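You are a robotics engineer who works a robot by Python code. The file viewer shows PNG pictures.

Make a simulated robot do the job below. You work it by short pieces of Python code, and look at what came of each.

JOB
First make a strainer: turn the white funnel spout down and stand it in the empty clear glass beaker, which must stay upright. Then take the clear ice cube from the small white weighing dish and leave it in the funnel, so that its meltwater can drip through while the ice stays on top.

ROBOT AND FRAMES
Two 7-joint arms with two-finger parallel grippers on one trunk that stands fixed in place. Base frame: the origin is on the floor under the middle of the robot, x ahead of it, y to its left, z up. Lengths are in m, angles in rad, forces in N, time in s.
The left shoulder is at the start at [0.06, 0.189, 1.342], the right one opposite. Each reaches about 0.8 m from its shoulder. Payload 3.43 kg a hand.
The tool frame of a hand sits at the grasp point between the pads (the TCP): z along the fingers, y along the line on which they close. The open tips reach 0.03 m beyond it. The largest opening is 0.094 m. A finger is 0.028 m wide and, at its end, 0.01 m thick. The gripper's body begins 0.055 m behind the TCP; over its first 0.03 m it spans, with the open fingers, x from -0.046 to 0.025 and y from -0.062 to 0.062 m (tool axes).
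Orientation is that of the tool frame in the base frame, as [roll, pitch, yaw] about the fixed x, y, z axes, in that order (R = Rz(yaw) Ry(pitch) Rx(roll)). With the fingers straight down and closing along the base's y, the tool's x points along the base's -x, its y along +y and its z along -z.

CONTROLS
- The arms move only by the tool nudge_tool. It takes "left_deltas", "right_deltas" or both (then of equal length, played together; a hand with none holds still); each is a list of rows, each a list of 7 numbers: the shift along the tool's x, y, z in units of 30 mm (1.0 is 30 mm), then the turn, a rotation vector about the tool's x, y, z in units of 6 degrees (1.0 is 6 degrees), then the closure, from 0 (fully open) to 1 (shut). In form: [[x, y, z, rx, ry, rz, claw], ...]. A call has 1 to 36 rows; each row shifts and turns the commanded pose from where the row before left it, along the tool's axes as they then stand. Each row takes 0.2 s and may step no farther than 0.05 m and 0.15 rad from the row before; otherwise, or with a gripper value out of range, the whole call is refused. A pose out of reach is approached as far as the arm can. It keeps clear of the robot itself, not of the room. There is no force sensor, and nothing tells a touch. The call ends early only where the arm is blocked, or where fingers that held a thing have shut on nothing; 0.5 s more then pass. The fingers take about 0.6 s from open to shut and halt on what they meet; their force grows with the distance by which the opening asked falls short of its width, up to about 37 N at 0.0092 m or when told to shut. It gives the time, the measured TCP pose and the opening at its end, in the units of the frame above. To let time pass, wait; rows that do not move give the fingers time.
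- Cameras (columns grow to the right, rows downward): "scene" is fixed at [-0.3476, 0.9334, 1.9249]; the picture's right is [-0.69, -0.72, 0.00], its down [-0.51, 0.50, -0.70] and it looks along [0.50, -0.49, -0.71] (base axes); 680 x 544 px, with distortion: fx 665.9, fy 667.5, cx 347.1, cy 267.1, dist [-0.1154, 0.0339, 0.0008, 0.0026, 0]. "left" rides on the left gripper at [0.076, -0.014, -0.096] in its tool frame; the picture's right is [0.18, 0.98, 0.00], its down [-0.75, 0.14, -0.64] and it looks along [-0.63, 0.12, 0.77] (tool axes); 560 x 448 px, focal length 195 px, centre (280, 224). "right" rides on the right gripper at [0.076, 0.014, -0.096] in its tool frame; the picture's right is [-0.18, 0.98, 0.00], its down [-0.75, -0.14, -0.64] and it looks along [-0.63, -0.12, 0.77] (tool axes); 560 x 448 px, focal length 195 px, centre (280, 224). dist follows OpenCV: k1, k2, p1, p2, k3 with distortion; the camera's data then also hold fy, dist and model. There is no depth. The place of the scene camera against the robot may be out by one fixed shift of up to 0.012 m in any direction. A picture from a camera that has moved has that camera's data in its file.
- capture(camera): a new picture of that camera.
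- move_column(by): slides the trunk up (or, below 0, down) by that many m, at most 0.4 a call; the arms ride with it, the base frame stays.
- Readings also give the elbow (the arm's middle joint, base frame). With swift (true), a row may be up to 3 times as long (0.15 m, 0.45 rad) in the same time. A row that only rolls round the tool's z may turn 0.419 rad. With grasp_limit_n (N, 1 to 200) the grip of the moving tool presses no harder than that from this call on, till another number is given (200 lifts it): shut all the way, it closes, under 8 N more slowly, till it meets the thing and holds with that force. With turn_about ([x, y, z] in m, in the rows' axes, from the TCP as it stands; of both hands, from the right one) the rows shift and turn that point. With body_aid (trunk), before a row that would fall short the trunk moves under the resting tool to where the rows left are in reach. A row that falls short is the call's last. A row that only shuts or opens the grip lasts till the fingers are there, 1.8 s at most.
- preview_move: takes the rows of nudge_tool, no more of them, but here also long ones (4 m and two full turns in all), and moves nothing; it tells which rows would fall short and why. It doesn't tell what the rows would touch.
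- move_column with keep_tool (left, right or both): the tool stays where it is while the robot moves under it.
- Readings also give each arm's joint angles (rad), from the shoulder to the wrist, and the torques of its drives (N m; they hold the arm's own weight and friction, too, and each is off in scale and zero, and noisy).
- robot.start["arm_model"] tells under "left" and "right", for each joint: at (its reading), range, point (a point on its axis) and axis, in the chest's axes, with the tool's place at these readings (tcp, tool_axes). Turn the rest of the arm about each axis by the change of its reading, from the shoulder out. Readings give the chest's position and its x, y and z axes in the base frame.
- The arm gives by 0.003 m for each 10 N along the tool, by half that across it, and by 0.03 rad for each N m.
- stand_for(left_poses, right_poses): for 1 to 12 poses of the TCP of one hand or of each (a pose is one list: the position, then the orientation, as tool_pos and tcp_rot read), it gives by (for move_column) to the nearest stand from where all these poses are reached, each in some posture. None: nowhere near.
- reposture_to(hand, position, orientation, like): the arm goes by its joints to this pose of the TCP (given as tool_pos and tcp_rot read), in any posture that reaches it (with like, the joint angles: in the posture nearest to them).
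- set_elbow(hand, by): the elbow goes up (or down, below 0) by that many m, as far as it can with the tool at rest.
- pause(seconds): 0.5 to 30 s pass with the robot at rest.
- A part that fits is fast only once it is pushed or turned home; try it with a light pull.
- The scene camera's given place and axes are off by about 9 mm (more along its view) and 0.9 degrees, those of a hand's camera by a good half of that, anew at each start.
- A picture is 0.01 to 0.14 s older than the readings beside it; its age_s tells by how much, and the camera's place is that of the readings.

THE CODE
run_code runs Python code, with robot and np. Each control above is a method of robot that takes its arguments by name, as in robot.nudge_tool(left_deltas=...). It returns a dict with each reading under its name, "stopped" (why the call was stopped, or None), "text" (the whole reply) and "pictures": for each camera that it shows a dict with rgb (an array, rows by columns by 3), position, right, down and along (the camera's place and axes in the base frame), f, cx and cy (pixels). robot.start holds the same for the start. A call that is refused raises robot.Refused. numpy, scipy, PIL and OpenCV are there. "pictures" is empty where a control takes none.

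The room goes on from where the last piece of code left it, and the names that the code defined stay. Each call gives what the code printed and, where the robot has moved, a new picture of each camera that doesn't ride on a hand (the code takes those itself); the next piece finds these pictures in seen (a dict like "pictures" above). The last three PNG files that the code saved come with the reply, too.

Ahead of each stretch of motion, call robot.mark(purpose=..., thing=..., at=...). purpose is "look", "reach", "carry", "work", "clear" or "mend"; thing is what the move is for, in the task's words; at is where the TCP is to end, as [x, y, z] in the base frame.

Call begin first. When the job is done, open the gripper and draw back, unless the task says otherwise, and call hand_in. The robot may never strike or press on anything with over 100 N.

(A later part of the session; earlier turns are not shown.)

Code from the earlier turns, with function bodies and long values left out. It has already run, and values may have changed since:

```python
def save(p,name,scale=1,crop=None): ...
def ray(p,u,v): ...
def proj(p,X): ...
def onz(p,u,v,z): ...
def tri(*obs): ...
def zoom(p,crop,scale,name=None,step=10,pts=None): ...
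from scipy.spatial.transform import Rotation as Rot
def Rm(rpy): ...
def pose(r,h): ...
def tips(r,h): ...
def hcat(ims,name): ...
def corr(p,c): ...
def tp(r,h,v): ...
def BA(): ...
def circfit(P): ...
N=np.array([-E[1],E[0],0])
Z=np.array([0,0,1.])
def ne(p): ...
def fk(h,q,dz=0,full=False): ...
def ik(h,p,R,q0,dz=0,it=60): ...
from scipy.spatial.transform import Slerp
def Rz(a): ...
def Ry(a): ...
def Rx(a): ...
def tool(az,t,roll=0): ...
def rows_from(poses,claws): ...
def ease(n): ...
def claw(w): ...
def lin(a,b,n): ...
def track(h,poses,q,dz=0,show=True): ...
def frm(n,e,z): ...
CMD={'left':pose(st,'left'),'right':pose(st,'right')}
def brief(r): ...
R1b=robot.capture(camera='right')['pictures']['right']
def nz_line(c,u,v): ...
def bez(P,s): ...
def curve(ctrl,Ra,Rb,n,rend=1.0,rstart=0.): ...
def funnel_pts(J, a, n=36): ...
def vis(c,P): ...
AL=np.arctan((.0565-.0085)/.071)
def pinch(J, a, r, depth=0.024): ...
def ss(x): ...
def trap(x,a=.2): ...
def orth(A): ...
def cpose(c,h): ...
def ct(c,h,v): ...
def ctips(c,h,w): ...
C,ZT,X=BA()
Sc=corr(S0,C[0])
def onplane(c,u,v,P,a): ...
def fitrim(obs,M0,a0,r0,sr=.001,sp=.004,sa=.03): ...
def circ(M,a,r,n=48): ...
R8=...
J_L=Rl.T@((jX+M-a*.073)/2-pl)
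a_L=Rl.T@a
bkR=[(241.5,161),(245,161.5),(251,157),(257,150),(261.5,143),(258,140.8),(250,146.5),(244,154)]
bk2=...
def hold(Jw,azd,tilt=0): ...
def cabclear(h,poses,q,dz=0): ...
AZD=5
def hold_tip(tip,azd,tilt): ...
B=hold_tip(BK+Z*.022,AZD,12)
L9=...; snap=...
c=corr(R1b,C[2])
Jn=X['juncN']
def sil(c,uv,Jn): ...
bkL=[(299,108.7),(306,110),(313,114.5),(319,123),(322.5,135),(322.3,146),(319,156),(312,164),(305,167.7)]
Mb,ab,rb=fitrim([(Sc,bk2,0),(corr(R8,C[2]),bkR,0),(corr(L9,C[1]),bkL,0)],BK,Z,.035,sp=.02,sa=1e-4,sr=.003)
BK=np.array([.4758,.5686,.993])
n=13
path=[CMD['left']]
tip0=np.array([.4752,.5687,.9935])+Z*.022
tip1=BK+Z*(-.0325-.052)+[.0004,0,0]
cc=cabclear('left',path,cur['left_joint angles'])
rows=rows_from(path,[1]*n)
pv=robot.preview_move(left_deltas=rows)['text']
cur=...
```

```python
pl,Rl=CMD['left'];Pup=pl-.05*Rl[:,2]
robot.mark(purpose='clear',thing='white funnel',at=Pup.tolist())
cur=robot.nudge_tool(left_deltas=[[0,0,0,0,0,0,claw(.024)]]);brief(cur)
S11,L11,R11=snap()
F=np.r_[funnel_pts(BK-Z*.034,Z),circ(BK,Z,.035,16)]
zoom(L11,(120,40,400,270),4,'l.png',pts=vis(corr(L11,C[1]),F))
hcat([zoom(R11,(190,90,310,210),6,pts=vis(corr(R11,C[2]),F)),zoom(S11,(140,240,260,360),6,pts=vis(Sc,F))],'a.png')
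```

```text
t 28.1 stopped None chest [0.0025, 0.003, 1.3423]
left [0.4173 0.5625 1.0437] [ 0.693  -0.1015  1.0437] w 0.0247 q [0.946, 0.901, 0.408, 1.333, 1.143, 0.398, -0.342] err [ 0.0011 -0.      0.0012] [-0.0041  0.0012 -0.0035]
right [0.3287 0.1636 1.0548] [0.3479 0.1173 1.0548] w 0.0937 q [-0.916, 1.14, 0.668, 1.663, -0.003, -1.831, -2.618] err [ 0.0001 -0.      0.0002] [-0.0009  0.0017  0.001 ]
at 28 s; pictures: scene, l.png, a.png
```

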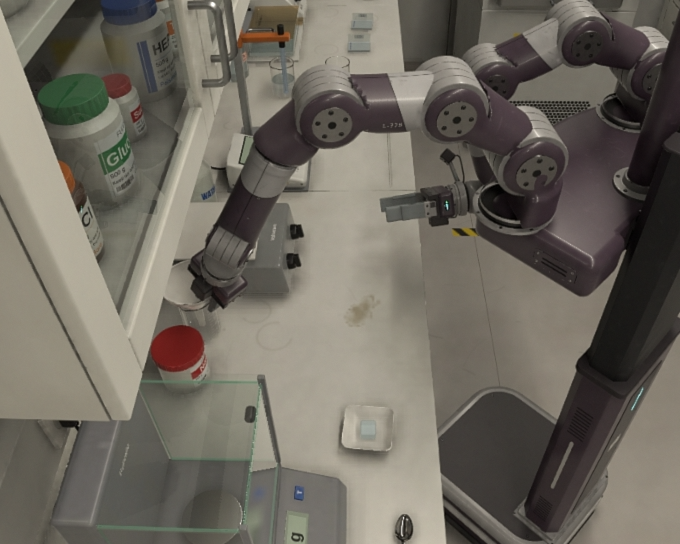

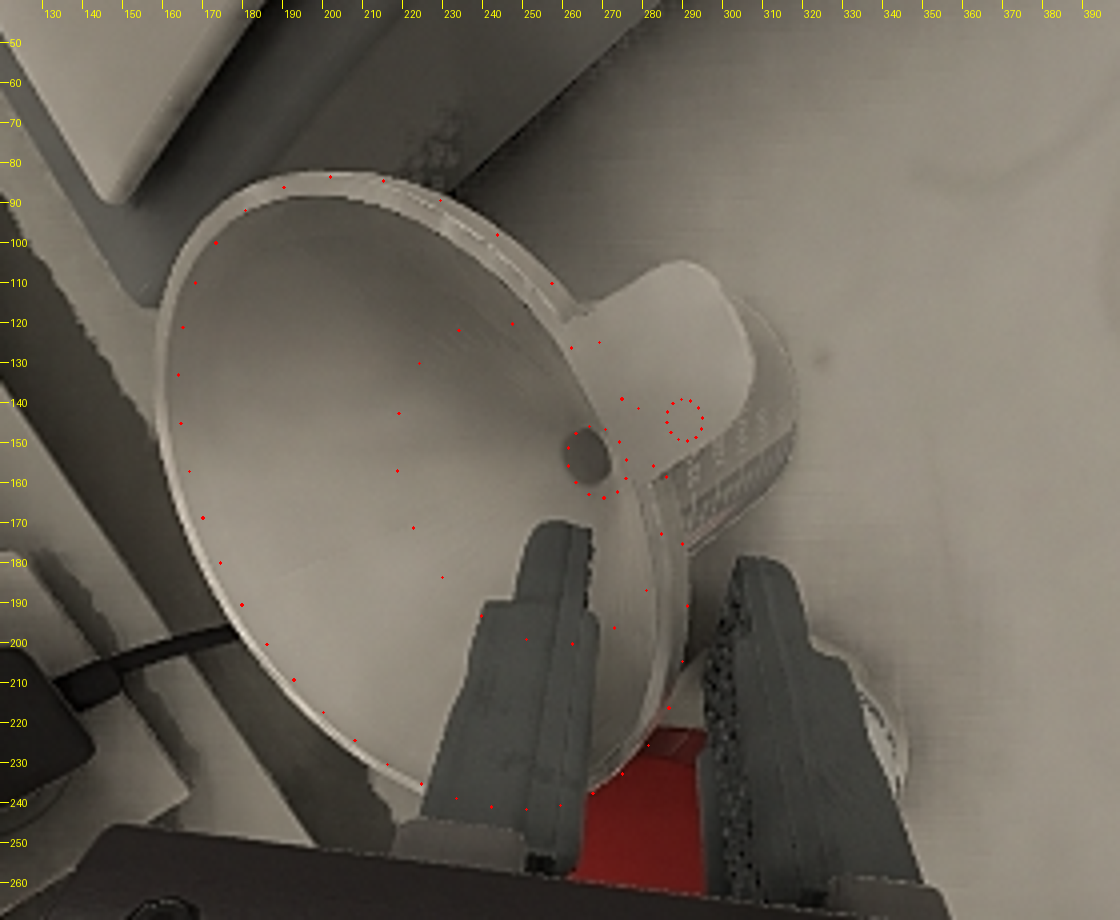

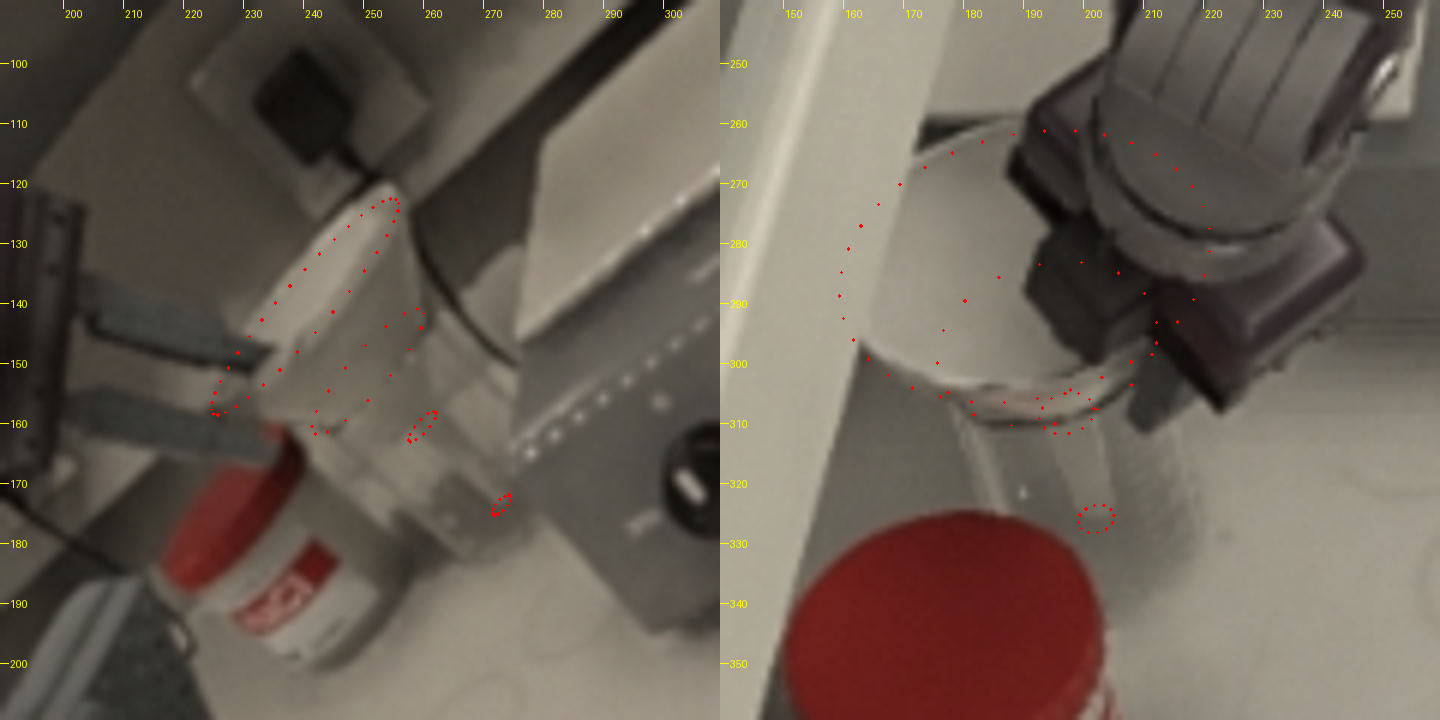

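```python
it=np.array([onz(Sc,u,v,.92) for u,v in[(360,419.6),(375.2,419.8),(375.2,434.5),(360,434.3)]]);ICE=it.mean(0);print(ne(ICE),[ne(p) for p in it])
Ri=tool(45,0);Pi=np.r_[ICE[:2],.99]
from scipy.interpolate import PchipInterpolator
def spline(keys,times,n):
    f=PchipInterpolator(np.r_[-1,times,n+1],np.array([keys[0]]+keys+[keys[-1]]));return f(np.arange(n+1))
n=21
P=spline([pl,pl-.036*Rl[:,2],frm(.63,-.15,1.10),frm(.44,-.282,1.035),Pi],[0,4,8,16.5,n],n)
sl=Slerp([0,1],Rot.from_matrix([Rl,Ri]))
path=[(P[i],sl(float(trap((i-4)/(n-5),.25))).as_matrix()) for i in range(n+1)]
print([ (Rl.T@(p-pl)).round(4).tolist() for p in P[:7]])
cc=cabclear('left',path,cur['left_joint angles']);print(cc)
q=track('left',path[::2]+[(Pi-Z*.055,Ri)],cur['left_joint angles'])
rows=rows_from(path,[claw(.024)]*6+list(np.linspace(claw(.028),claw(.045),5))+[claw(.045)]*(n-11))
pv=robot.preview_move(left_deltas=rows)['text'];print(pv)
```

```text
[ 0.4117 -0.3006  0.92  ] [array([ 0.4247, -0.286 ,  0.92  ]), array([ 0.3985, -0.2864,  0.92  ]), array([ 0.399 , -0.3152,  0.92  ]), array([ 0.4248, -0.3148,  0.92  ])]
[[0.0, 0.0, 0.0], [-0.0, -0.0005, -0.0039], [-0.0, -0.0013, -0.0133], [-0.0, -0.0014, -0.0251], [0.0, 0.0, -0.036], [0.0003, 0.005, -0.0476], [0.0012, 0.0143, -0.0619]]
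[0.099 0.098 0.097 0.096 0.096 0.097 0.099 0.103 0.107 0.113 0.124 0.138
 0.154 0.17  0.185 0.196 0.203 0.205 0.207 0.209 0.212 0.214]
[ 0.95  0.92  0.4   1.32  1.14  0.4  -0.34] 0.0001 tcp [ 0.692 -0.102  1.043] wr [ 0.62  -0.163  1.224] el [ 0.461 -0.137  1.445]
[ 0.96  0.88  0.4   1.35  1.13  0.4  -0.33] 0.0 tcp [ 0.688 -0.106  1.055] wr [ 0.616 -0.167  1.237] el [ 0.457 -0.139  1.456]
[ 0.98  0.81  0.41  1.41  1.11  0.41 -0.33] 0.0 tcp [ 0.679 -0.113  1.074] wr [ 0.607 -0.174  1.256] el [ 0.448 -0.143  1.475]
[ 1.02  0.73  0.42  1.49  1.06  0.43 -0.36] 0.0 tcp [ 0.66  -0.128  1.091] wr [ 0.591 -0.188  1.274] el [ 0.435 -0.151  1.495]
[ 1.07  0.67  0.41  1.57  0.93  0.44 -0.4 ] 0.0 tcp [ 0.63 -0.15  1.1 ] wr [ 0.572 -0.207  1.288] el [ 0.422 -0.162  1.511]
[ 1.15  0.63  0.44  1.65  0.79  0.43 -0.51] 0.0 tcp [ 0.589 -0.179  1.094] wr [ 0.545 -0.229  1.288] el [ 0.409 -0.178  1.519]
[ 1.25  0.58  0.5   1.72  0.7   0.38 -0.69] 0.0 tcp [ 0.535 -0.217  1.079] wr [ 0.505 -0.257  1.278] el [ 0.394 -0.2    1.521]
[ 1.37  0.57  0.56  1.76  0.58  0.3  -0.86] 0.0 tcp [ 0.483 -0.253  1.06 ] wr [ 0.465 -0.281  1.262] el [ 0.38  -0.225  1.515]
[ 1.45  0.6   0.57  1.8   0.42  0.2  -0.93] 0.0 tcp [ 0.446 -0.278  1.04 ] wr [ 0.437 -0.293  1.244] el [ 0.374 -0.244  1.504]
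[ 1.48  0.69  0.53  1.83  0.21  0.1  -0.86] 0.0001 tcp [ 0.426 -0.291  1.017] wr [ 0.425 -0.295  1.222] el [ 0.379 -0.257  1.489]
[ 1.51  0.81  0.44  1.87  0.03  0.01 -0.76] 0.0001 tcp [ 0.414 -0.299  0.994] wr [ 0.414 -0.299  1.199] el [ 0.385 -0.274  1.469]
[ 1.52  1.    0.47  1.73  0.01 -0.05 -0.74] 0.0001 tcp [ 0.412 -0.301  0.935] wr [ 0.412 -0.301  1.14 ] el [ 0.397 -0.287  1.412]
every row is in reach
at 28 s; pictures: scene
```

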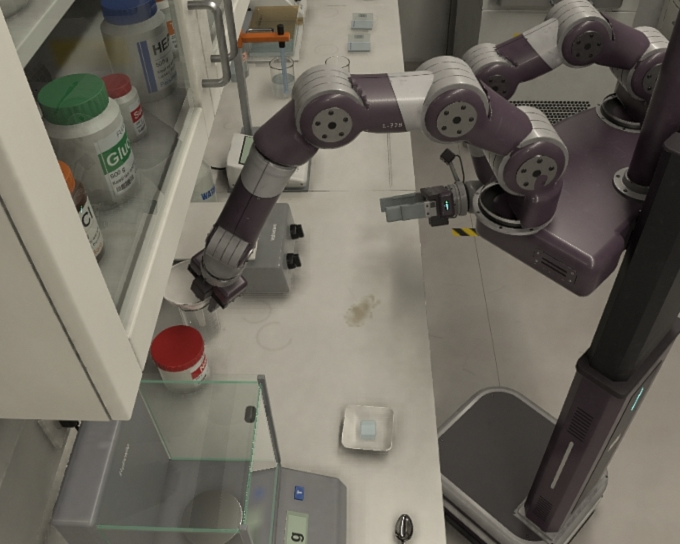

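```python
robot.mark(purpose='reach',thing='clear ice cube',at=[float(ICE[0]),float(ICE[1]),.936])
cur=robot.nudge_tool(left_deltas=rows);CMD['left']=path[-1];brief(cur)
S12,L12,R12=snap()
pl,Rl=cpose(L12,'left');print(pl-CMD['left'][0],Rot.from_matrix(Rl@Ri.T).as_rotvec())
zoom(L12,(190,70,390,240),6,'l.png',pts=vis(corr(L12,C[1]),np.r_[it,it-Z*.019]))
hcat([zoom(R12,(190,90,310,210),5,pts=vis(corr(R12,C[2]),F)),zoom(S12,(140,240,260,360),5,pts=vis(Sc,F)),zoom(S12,(325,350,415,470),5)],'a.png')
```

```text
t 33.1 stopped None chest [0.0009, 0.0035, 1.3423]
left [0.0763 0.5023 0.9909] [ 0.4097 -0.3005  0.9909] w 0.0446 q [1.518, 0.749, 0.557, 1.81, 0.068, 0.028, -0.806] err [-0.0014 -0.0015  0.0009] [-0.004  -0.0011 -0.0048]
right [0.3279 0.1636 1.055 ] [0.3473 0.1168 1.055 ] w 0.0937 q [-0.915, 1.14, 0.668, 1.663, -0.005, -1.831, -2.618] err [-0.0007 -0.      0.0004] [-0.0009  0.0017  0.001 ]
[-0.0012 -0.0004 -0.0006] [-0.0045 -0.0016 -0.0044]
at 33 s; pictures: scene, l.png, a.png
```

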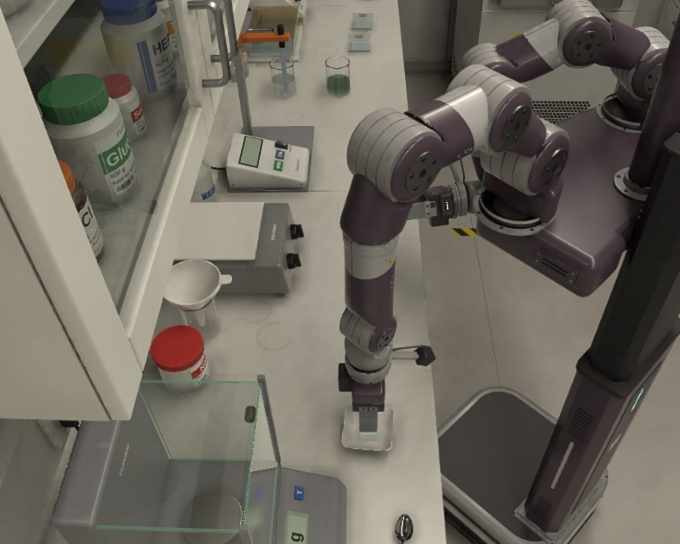

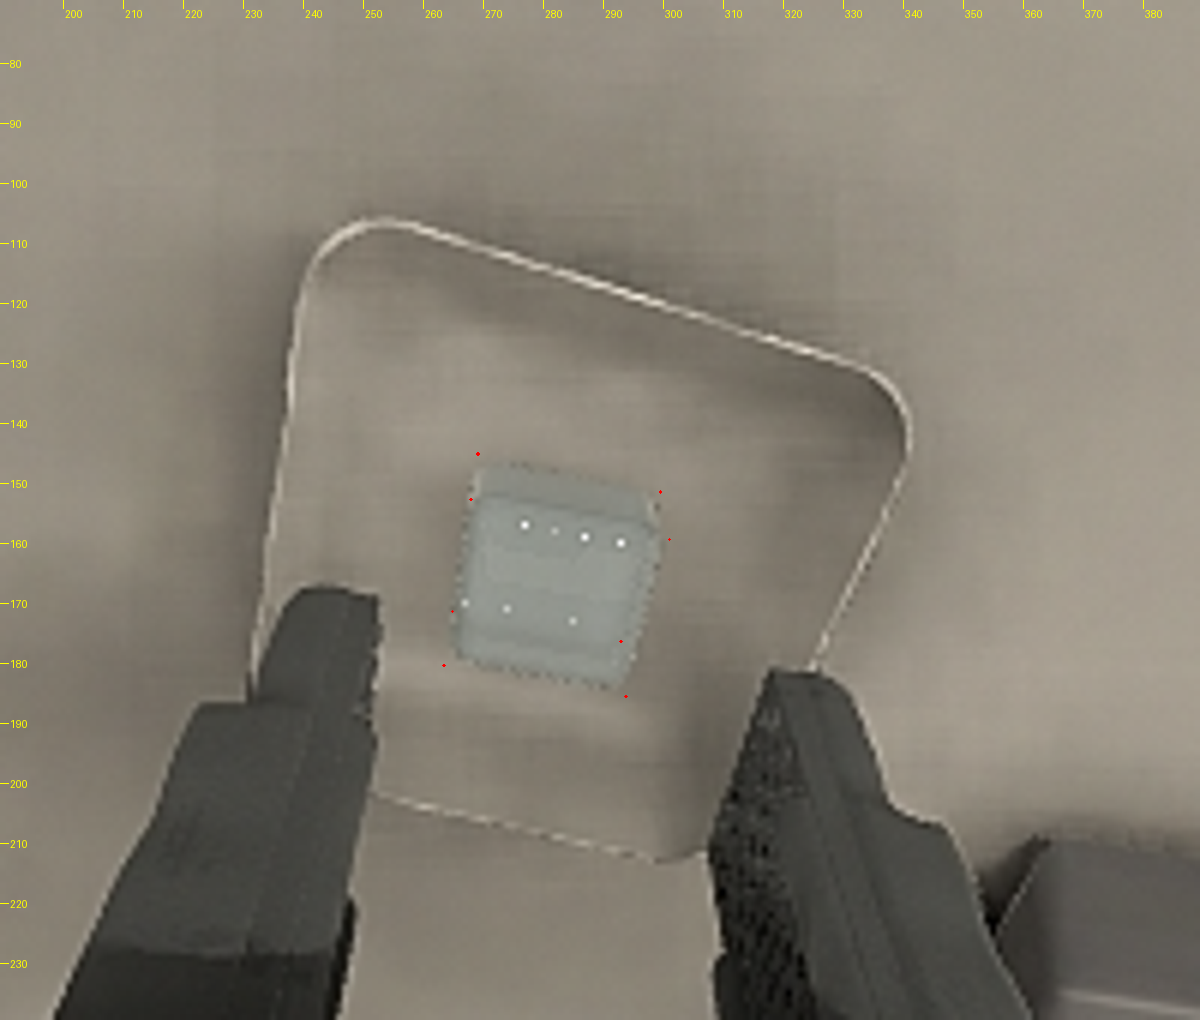

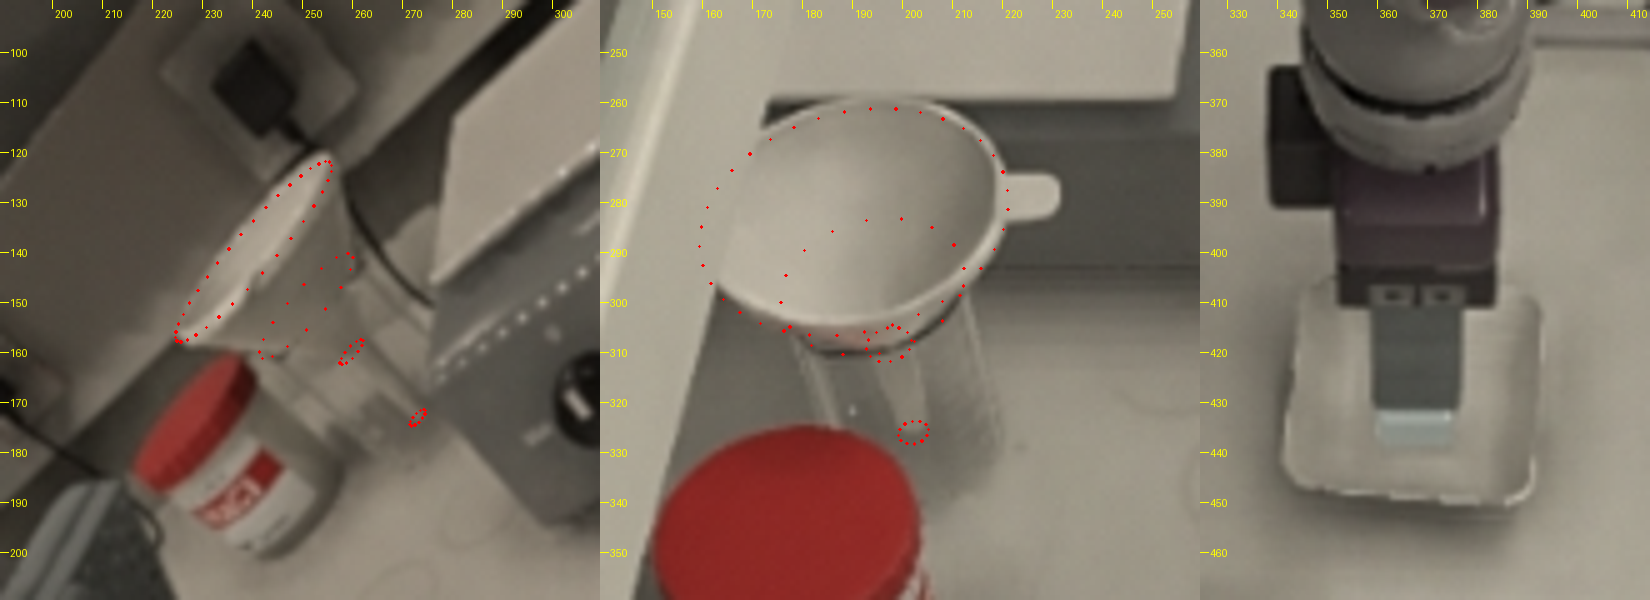

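```python
Lc=corr(L12,C[1])
ic=np.array([onz(Lc,u,v,.92) for u,v in[(268.3,151.3),(300,157.3),(293.7,184.5),(264.3,179.5)]]);print([ne(p) for p in ic])
print('dish rim',[ne(onz(Lc,u,v,.921)) for u,v in[(235,155),(333,165),(290,117),(275,207)]],'floor',ne(onz(Lc,314,165,.901)))
ICE=ic.mean(0);Pg2=np.r_[ICE[:2],.9365]
d=Pg2-pl;print(ne(d))
pc,Rc_=CMD['left']
d=d+0.5*(pl-pc)
P=[bez([pc,pc+np.r_[d[:2],d[2]*.4],pc+d],s) for s in ease(7)]
path=[(p,Rc_) for p in P]
rows=rows_from(path,[claw(.041),claw(.036)]+[claw(.036)]*5)
robot.mark(purpose='reach',thing='clear ice cube',at=Pg2.tolist())
cur=robot.nudge_tool(left_deltas=rows);CMD['left']=path[-1];brief(cur)
S13,L13,R13=snap()
pl,Rl=cpose(L13,'left');print(ne(pl-Pg2))
zoom(L13,(180,100,390,270),6,'l.png',pts=vis(corr(L13,C[1]),np.r_[ic,ic-Z*.019]))
zoom(S13,(325,370,415,470),8,'a.png')
```

```text
[array([ 0.3973, -0.2865,  0.92  ]), array([ 0.3973, -0.3139,  0.92  ]), array([ 0.4237, -0.3144,  0.92  ]), array([ 0.4237, -0.2866,  0.92  ])]
dish rim [array([ 0.4052, -0.2593,  0.921 ]), array([ 0.3983, -0.3436,  0.921 ]), array([ 0.3686, -0.2989,  0.921 ]), array([ 0.4517, -0.3013,  0.921 ])] floor [ 0.4092 -0.3323  0.901 ]
[-0.0001  0.0008 -0.0529]
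t 36.0 stopped None chest [0.0009, 0.0036, 1.3423]
left [0.0769 0.5027 0.9385] [ 0.4104 -0.3004  0.9385] w 0.0358 q [1.517, 0.885, 0.637, 1.637, 0.035, -0.014, -0.771] err [-0.0007 -0.0003  0.0017] [-0.0075  0.0024 -0.0068]
right [0.3279 0.1636 1.055 ] [0.3473 0.1168 1.055 ] w 0.0937 q [-0.915, 1.14, 0.668, 1.663, -0.005, -1.831, -2.618] err [-0.0007 -0.      0.0004] [-0.0009  0.0017  0.001 ]
[ 0.0005 -0.0001  0.0014]
at 36 s; pictures: scene, l.png, a.png
```

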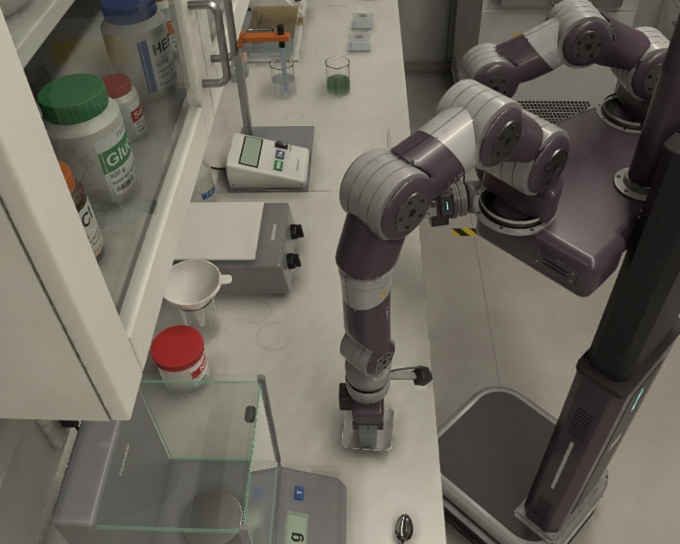

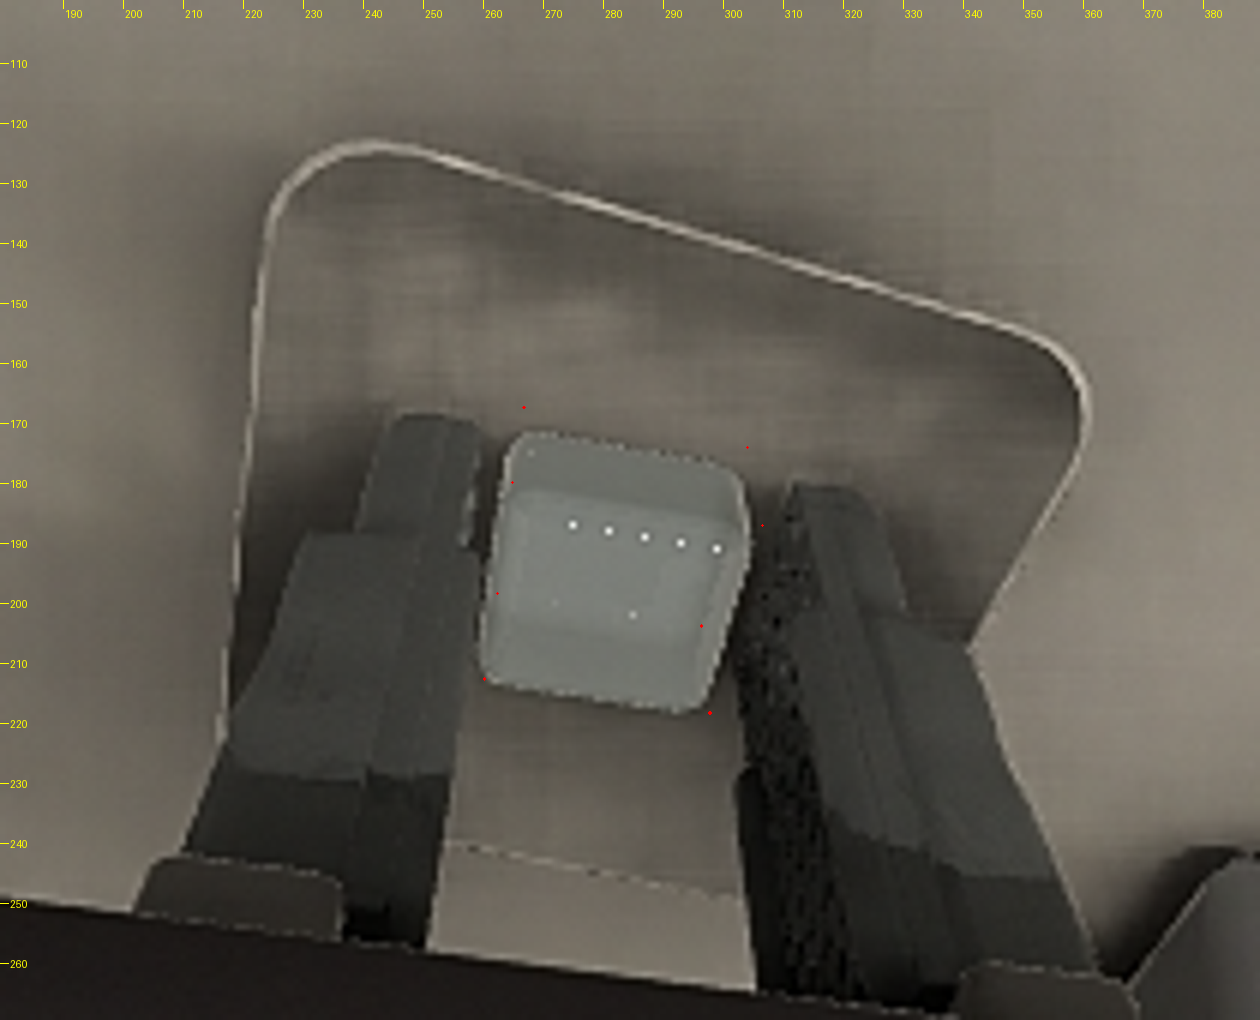

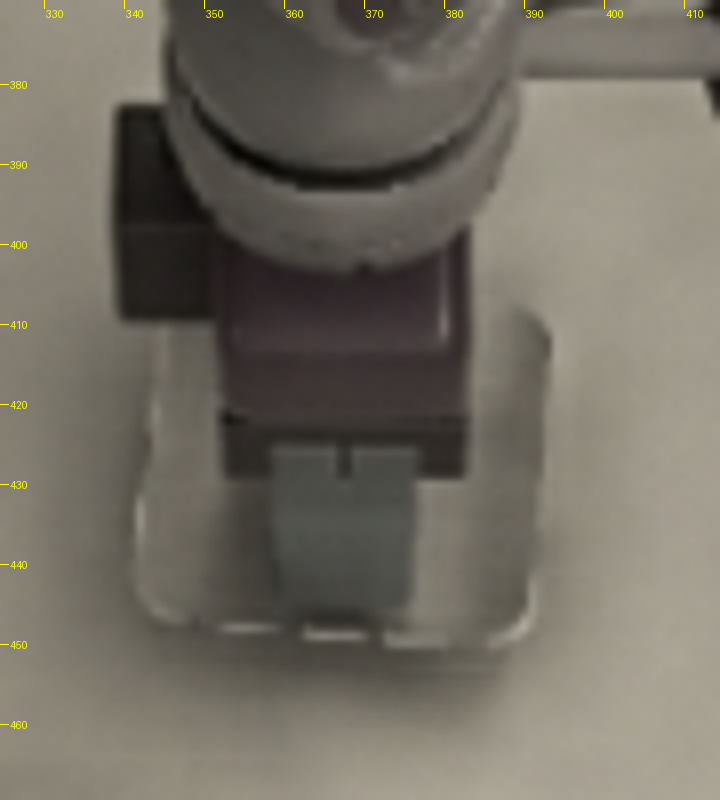

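```python
cur=robot.nudge_tool(left_deltas=[[0,0,0,0,0,0,1.0]],grasp_limit_n=10);brief(cur)
S14,L14,R14=snap()
zoom(L14,(180,100,390,270),5,'l.png')
inS=[(173,267),(181,262.8),(190,260.7),(199,260.7),(208,263.5),(215,269),(219,277),(217.5,286),(211.5,294),(202,299.7),(190,302.7),(178,302),(168,298.5)]
inL=[(200,88.5),(186,91),(174,98.5),(166,111),(162,130),(164,154),(170,176),(179,195),(191,210),(206,225),(220,234),(281,173),(273,149),(259.5,124),(246,110),(231,98.5),(216,91)]
Mf,af,_=fitrim([(Sc,inS,0),(corr(L11,C[1]),inL,0)],BK+Z*.04,Z,.0544,sr=.0004);print(Mf,af)
Jf=Mf-af*.073
def gap(P):
    d=P-Jf;h=d@af;r=np.linalg.norm(d-np.outer(h,af),axis=1);return ((.0065+.70*h-r)*np.cos(AL))[h<.075].min() if (h<.075).any() else 1
icep=np.array([[x,y,.0355] for x in(-.0122,.0122) for y in(-.0125,.0125)])
def fing(w):return np.array([[x,s*y,z] for x in(-.014,.014) for s in(-1,1) for y,z in((w/2+.01,.03),(w/2+.016,.005),(w/2+.022,-.03))])
for tilt in(10,15,20,25):
    R=tool(45,tilt)
    for h in(.03,.035,.04):
        p=Jf+Z*h-R@[0,0,.0355]+N*.001;print(tilt,h,round(gap(p+icep@R.T),4),round(gap(p+fing(.034)@R.T),4))
    pp=p-R[:,2]*.05
    pth=lin(CMD['left'],(pp,R),8);print(cabclear('left',pth+[(p,R)],cur['left_joint angles']))
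    track('left',[(pp,R),(p,R)],track('left',pth,cur['left_joint angles'],show=False))
```

```text
t 36.7 stopped None chest [0.001, 0.0035, 1.3423]
left [0.0771 0.5024 0.9386] [ 0.4103 -0.3     0.9386] w 0.0286 q [1.517, 0.887, 0.634, 1.639, 0.037, -0.01, -0.773] err [-0.0005 -0.0006  0.0018] [-0.0103 -0.0004 -0.0048]
right [0.3279 0.1636 1.055 ] [0.3473 0.1168 1.055 ] w 0.0937 q [-0.915, 1.14, 0.668, 1.663, -0.005, -1.831, -2.618] err [-0.0007 -0.      0.0004] [-0.0009  0.0017  0.001 ]
fit [ 0.0012 -0.0008  0.0007 -0.0046 -0.0098 -0.0001  0.0544] rms 0.5377105802526898
[0.477  0.5678 1.0337] [-0.0046 -0.0098  0.9999]
10 0.03 0.0079 -0.0005
10 0.035 0.0108 0.0024
10 0.04 0.0137 0.0053
[0.232 0.219 0.191 0.157 0.126 0.101 0.08  0.066 0.059 0.085]
[ 0.73  1.    0.23  1.1  -0.02  0.63  0.06] 0.0 tcp [ 0.726 -0.063  1.085] wr [ 0.69  -0.063  1.287] el [ 0.471 -0.075  1.449]
[ 0.73  1.15  0.22  0.99 -0.02  0.61  0.06] 0.0001 tcp [ 0.734 -0.063  1.036] wr [ 0.699 -0.063  1.238] el [ 0.484 -0.075  1.405]
15 0.03 0.0074 -0.0014
15 0.035 0.0103 0.0015
15 0.04 0.0132 0.0045
[0.232 0.223 0.198 0.167 0.135 0.11  0.089 0.074 0.066 0.086]
[ 0.73  0.91  0.32  1.2  -0.03  0.45  0.08] 0.0 tcp [ 0.719 -0.063  1.083] wr [ 0.665 -0.063  1.281] el [ 0.462 -0.075  1.463]
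[ 0.73  1.07  0.3   1.08 -0.03  0.44  0.08] 0.0001 tcp [ 0.731 -0.063  1.035] wr [ 0.678 -0.063  1.233] el [ 0.478 -0.074  1.418]
20 0.03 0.007 -0.0022
20 0.035 0.0099 0.0008
20 0.04 0.0128 0.0037
[0.232 0.211 0.181 0.149 0.121 0.102 0.088 0.077 0.071 0.082]
[ 0.76  1.12 -0.22  1.69 -2.86 -0.18  2.89] 0.013 tcp [ 0.711 -0.063  1.081] wr [ 0.635 -0.077  1.271] el [ 0.465 -0.082  1.484]
[ 0.76  1.27 -0.22  1.55 -2.86 -0.17  2.89] 0.0127 tcp [ 0.729 -0.063  1.034] wr [ 0.652 -0.077  1.224] el [ 0.483 -0.082  1.438]
25 0.03 0.0066 -0.0029
25 0.035 0.0095 -0.0
25 0.04 0.0124 0.0029
[0.232 0.212 0.184 0.154 0.129 0.11  0.096 0.086 0.08  0.087]
[ 0.73  0.98  0.03  1.64 -0.45  0.06  0.5 ] 0.0001 tcp [ 0.705 -0.063  1.078] wr [ 0.618 -0.064  1.264] el [ 0.461 -0.073  1.487]
[ 0.73  1.16 -0.01  1.5  -0.4   0.06  0.46] 0.0001 tcp [ 0.726 -0.063  1.033] wr [ 0.639 -0.063  1.219] el [ 0.48  -0.073  1.44 ]
at 37 s; pictures: scene, l.png
```

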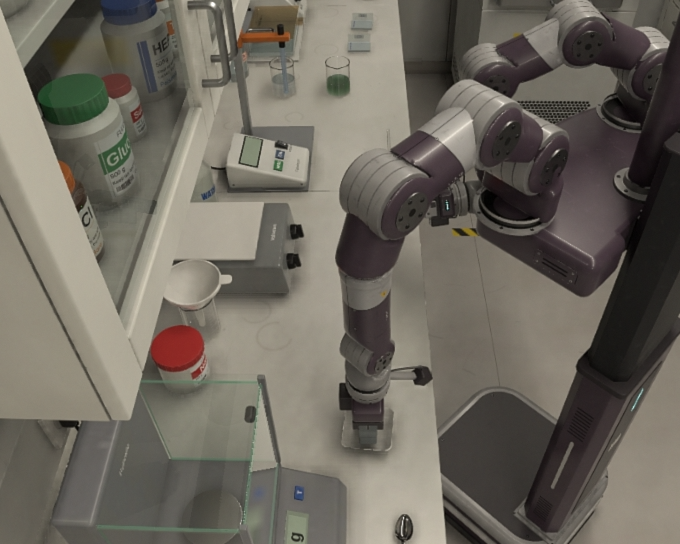

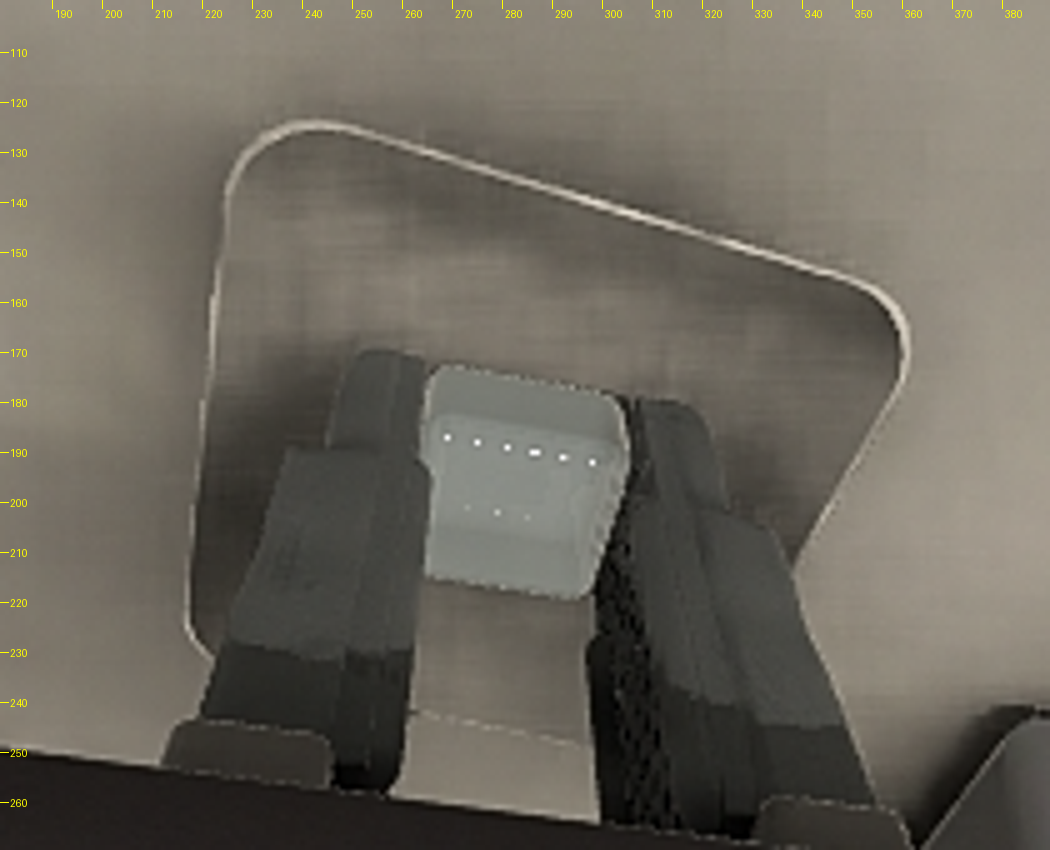

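```python
o,dd=ray(Sc,204,82);print('handle foot',ne(o+dd*(.615-o@N)/(dd@N)))
SHL=fk('left',cur['left_joint angles'],0,True)[2][1]+[0,.0018,0]
def head(p):return np.rad2deg(np.arctan2(*(p-SHL)[1::-1]))
def fing(w):
    prof=np.r_[np.linspace((w/2+.009,.03),(w/2+.011,.008),4),np.linspace((w/2+.016,.007),(w/2+.018,-.05),10)]
    return np.array([[x,s*y,z] for x in(-.014,.014) for s in(-1,1) for y,z in prof])
hf=head(Jf);print(hf)
for tilt in(25,30,35):
    R=tool(hf,tilt)
    for h in(.033,.038):
        best=max((min(gap(Jf+Z*h-R@[0,0,.0355]+N*o_+fing(.035)@R.T),gap(Jf+Z*h-R@[0,0,.0355]+N*o_+icep@R.T)),o_) for o_ in np.arange(0,.012,.001));print(tilt,h,best)
TI=30;Rf=tool(hf,TI);Pf=Jf+Z*.037-Rf@[0,0,.0355]+N*.009
Ppre=Pf-Rf[:,2]*.055+N*.008
pc,Rc_=CMD['left'];n=20
P=spline([pc,pc+Z*.03,frm(.47,-.255,1.045),frm(.64,-.105,1.10),Ppre],[0,4,9,16,n],n)
path=[]
for i,p in enumerate(P):
    s=float(trap((i-4)/(n-4),.25));path.append((p,tool(head(p),TI*s,head(p)-(45+(hf-45)*s))))
path[0]=(pc,Rc_)
print(cabclear('left',path+[(Pf,Rf)],cur['left_joint angles']))
track('left',path+[(Pf,Rf)],cur['left_joint angles'])
print([ (round(float(np.hypot(*((p+R@[0,0,.035])-Jf)[:2])),3),round(float((p+icep@R.T)[:,2].min()),3)) for p,R in path[-7:]])
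rows=rows_from(path,[1]*n);print(robot.preview_move(left_deltas=rows)['text'])
```

```text
handle foot [ 0.615  -0.1625  1.4999]
42.15634516004418
25 0.033 (np.float64(0.0011956422307862731), np.float64(0.011))
25 0.038 (np.float64(0.004083263139031734), np.float64(0.011))
30 0.033 (np.float64(0.00045647647662839407), np.float64(0.011))
30 0.038 (np.float64(0.0033439029372377485), np.float64(0.011))
35 0.033 (np.float64(-0.00026233329019242517), np.float64(0.011))
35 0.038 (np.float64(0.0026247217296433913), np.float64(0.011))
[0.232 0.231 0.228 0.225 0.222 0.217 0.208 0.2   0.193 0.188 0.185 0.177
 0.165 0.153 0.139 0.128 0.121 0.116 0.108 0.102 0.099 0.11 ]
[ 1.52  0.9   0.64  1.62  0.03 -0.02 -0.76] 0.0001 tcp [ 0.411 -0.3    0.937] wr [ 0.411 -0.3    1.142] el [ 0.389 -0.28   1.413]
[ 1.52  0.89  0.64  1.63  0.03 -0.01 -0.76] 0.0001 tcp [ 0.411 -0.3    0.94 ] wr [ 0.411 -0.3    1.145] el [ 0.388 -0.279  1.416]
[ 1.52  0.86  0.64  1.65  0.03 -0.01 -0.76] 0.0001 tcp [ 0.411 -0.3    0.947] wr [ 0.411 -0.3    1.152] el [ 0.387 -0.278  1.422]
[ 1.52  0.83  0.64  1.67  0.03  0.   -0.76] 0.0 tcp [ 0.411 -0.3    0.956] wr [ 0.411 -0.3    1.161] el [ 0.385 -0.277  1.432]
[ 1.52  0.8   0.63  1.7   0.03  0.01 -0.76] 0.0001 tcp [ 0.411 -0.3    0.967] wr [ 0.411 -0.3    1.172] el [ 0.382 -0.275  1.442]
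[ 1.5   0.76  0.62  1.73  0.02  0.02 -0.74] 0.0001 tcp [ 0.415 -0.297  0.98 ] wr [ 0.414 -0.297  1.185] el [ 0.382 -0.269  1.454]
[ 1.46  0.71  0.61  1.77  0.02  0.03 -0.7 ] 0.0001 tcp [ 0.424 -0.29   0.996] wr [ 0.421 -0.288  1.201] el [ 0.384 -0.257  1.47 ]
[ 1.41  0.65  0.6   1.82  0.02  0.02 -0.65] 0.0001 tcp [ 0.438 -0.28   1.015] wr [ 0.43  -0.274  1.219] el [ 0.386 -0.242  1.487]
[ 1.36  0.6   0.59  1.85  0.05  0.01 -0.63] 0.0001 tcp [ 0.454 -0.268  1.032] wr [ 0.439 -0.258  1.236] el [ 0.387 -0.225  1.502]
[ 1.3   0.54  0.61  1.86  0.08 -0.   -0.6 ] 0.0001 tcp [ 0.47  -0.255  1.045] wr [ 0.447 -0.242  1.248] el [ 0.387 -0.208  1.512]
[ 1.23  0.46  0.69  1.82  0.07 -0.   -0.53] 0.0001 tcp [ 0.488 -0.239  1.056] wr [ 0.456 -0.224  1.258] el [ 0.384 -0.189  1.518]
[ 1.15  0.41  0.73  1.78  0.09 -0.   -0.48] 0.0001 tcp [ 0.512 -0.218  1.067] wr [ 0.47  -0.203  1.267] el [ 0.384 -0.17   1.524]
[ 1.07  0.39  0.73  1.75  0.13  0.   -0.44] 0.0001 tcp [ 0.538 -0.194  1.077] wr [ 0.487 -0.18   1.275] el [ 0.387 -0.151  1.527]
[ 0.99  0.39  0.72  1.71  0.17  0.01 -0.4 ] 0.0001 tcp [ 0.566 -0.169  1.086] wr [ 0.505 -0.157  1.282] el [ 0.391 -0.134  1.528]
[ 0.92  0.42  0.69  1.67  0.2   0.01 -0.37] 0.0001 tcp [ 0.593 -0.145  1.093] wr [ 0.524 -0.136  1.286] el [ 0.398 -0.119  1.527]
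[ 0.86  0.45  0.67  1.62  0.23  0.01 -0.34] 0.0001 tcp [ 0.618 -0.123  1.098] wr [ 0.54  -0.117  1.288] el [ 0.403 -0.107  1.523]
[ 0.82  0.46  0.7   1.53  0.25  0.   -0.32] 0.0001 tcp [ 0.64  -0.105  1.1  ] wr [ 0.553 -0.103  1.286] el [ 0.407 -0.098  1.516]
[ 0.79  0.49  0.74  1.43  0.27  0.   -0.31] 0.0001 tcp [ 0.662 -0.091  1.096] wr [ 0.568 -0.091  1.279] el [ 0.413 -0.091  1.503]
[ 0.76  0.57  0.72  1.34  0.28  0.01 -0.3 ] 0.0 tcp [ 0.685 -0.078  1.088] wr [ 0.587 -0.081  1.268] el [ 0.425 -0.085  1.487]
[ 0.75  0.67  0.65  1.3   0.28  0.01 -0.29] 0.0001 tcp [ 0.704 -0.069  1.08 ] wr [ 0.602 -0.074  1.258] el [ 0.437 -0.08   1.475]
[ 0.74  0.71  0.61  1.29  0.28  0.01 -0.28] 0.0001 tcp [ 0.711 -0.066  1.076] wr [ 0.609 -0.071  1.254] el [ 0.443 -0.078  1.469]
[ 0.74  0.9   0.58  1.13  0.28  0.01 -0.28] 0.0001 tcp [ 0.731 -0.064  1.028] wr [ 0.629 -0.07   1.206] el [ 0.462 -0.077  1.422]
[(0.158, 1.055), (0.124, 1.06), (0.095, 1.062), (0.068, 1.059), (0.04, 1.051), (0.019, 1.043), (0.011, 1.039)]
every row is in reach
at 37 s; pictures: scene
```

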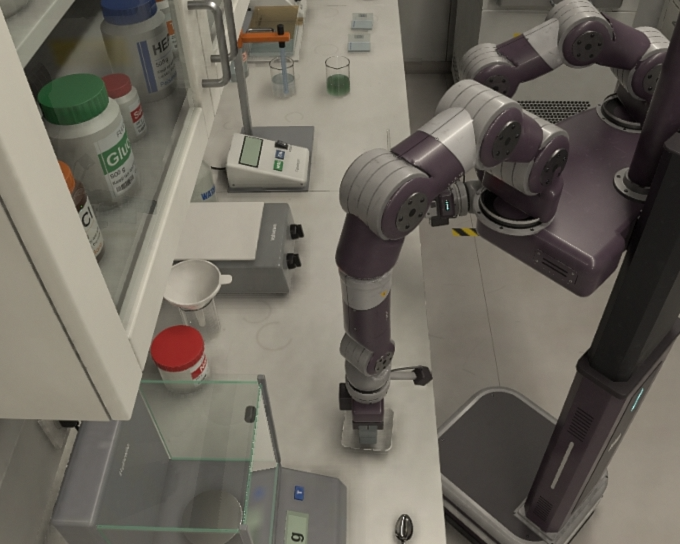

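```python
TI=26;Rf=tool(hf,TI)
for h in(.033,.036,.039):
    print(h,max((round(min(gap(Jf+Z*h-Rf@[0,0,.0355]+N*o_+fing(.035)@Rf.T),gap(Jf+Z*h-Rf@[0,0,.0355]+N*o_+icep@Rf.T)),4),o_) for o_ in np.arange(0,.025,.001)))
Pf=Jf+Z*.037-Rf@[0,0,.0355]+N*.011
Ppre=Pf-Rf[:,2]*.055+N*.008
P=spline([pc,pc+Z*.03,frm(.47,-.255,1.045),frm(.64,-.105,1.10),Ppre],[0,4,9,16,n],n)
path=[]
for i,p in enumerate(P):
    s=float(trap((i-7)/(n-7),.25));path.append((p,tool(head(p),TI*s,head(p)-(45+(hf-45)*s))))
path[0]=(pc,Rc_)
cc=cabclear('left',path+[(Pf,Rf)],cur['left_joint angles']);print(cc)
rows=rows_from(path,[1]*n);pv=robot.preview_move(left_deltas=rows)['text'];print(pv)
if 'every row' in pv and cc.min()>.078:
    robot.mark(purpose='carry',thing='clear ice cube',at=Pf.tolist())
    cur=robot.nudge_tool(left_deltas=rows);CMD['left']=path[-1];brief(cur)
    S15,L15,R15=snap()
    pl,Rl=cpose(L15,'left');print(ne(pl-Ppre));F=np.r_[circ(Mf,af,.0544),circ(Jf,af,.007,10)]
    zoom(L15,(160,80,400,280),5,'l.png',pts=vis(corr(L15,C[1]),F))
    hcat([zoom(R15,(170,80,310,210),6),zoom(S15,(140,220,270,350),6)],'a.png')
```

```text
0.033 (np.float64(0.0011), np.float64(0.012))
0.036 (np.float64(0.0028), np.float64(0.012))
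0.039 (np.float64(0.0046), np.float64(0.012))
[0.232 0.231 0.228 0.225 0.222 0.217 0.207 0.196 0.186 0.178 0.17  0.159
 0.147 0.134 0.122 0.111 0.103 0.096 0.089 0.084 0.082 0.096]
every row is in reach
t 41.4 stopped None chest [0.0012, 0.0035, 1.3425]
left [0.4616 0.554  1.0805] [ 0.7182 -0.0641  1.0805] w 0.0285 q [0.738, 0.826, 0.368, 1.384, 0.03, 0.11, -0.03] err [ 0.0003 -0.0014  0.0014] [-0.0035 -0.0008  0.0025]
right [0.3285 0.1635 1.0548] [0.3477 0.1173 1.0548] w 0.0937 q [-0.916, 1.14, 0.668, 1.663, -0.003, -1.831, -2.618] err [-0.0001 -0.0001  0.0002] [-0.0009  0.0017  0.001 ]
[-0.001   0.0001 -0.0007]
at 41 s; pictures: scene, l.png, a.png
```

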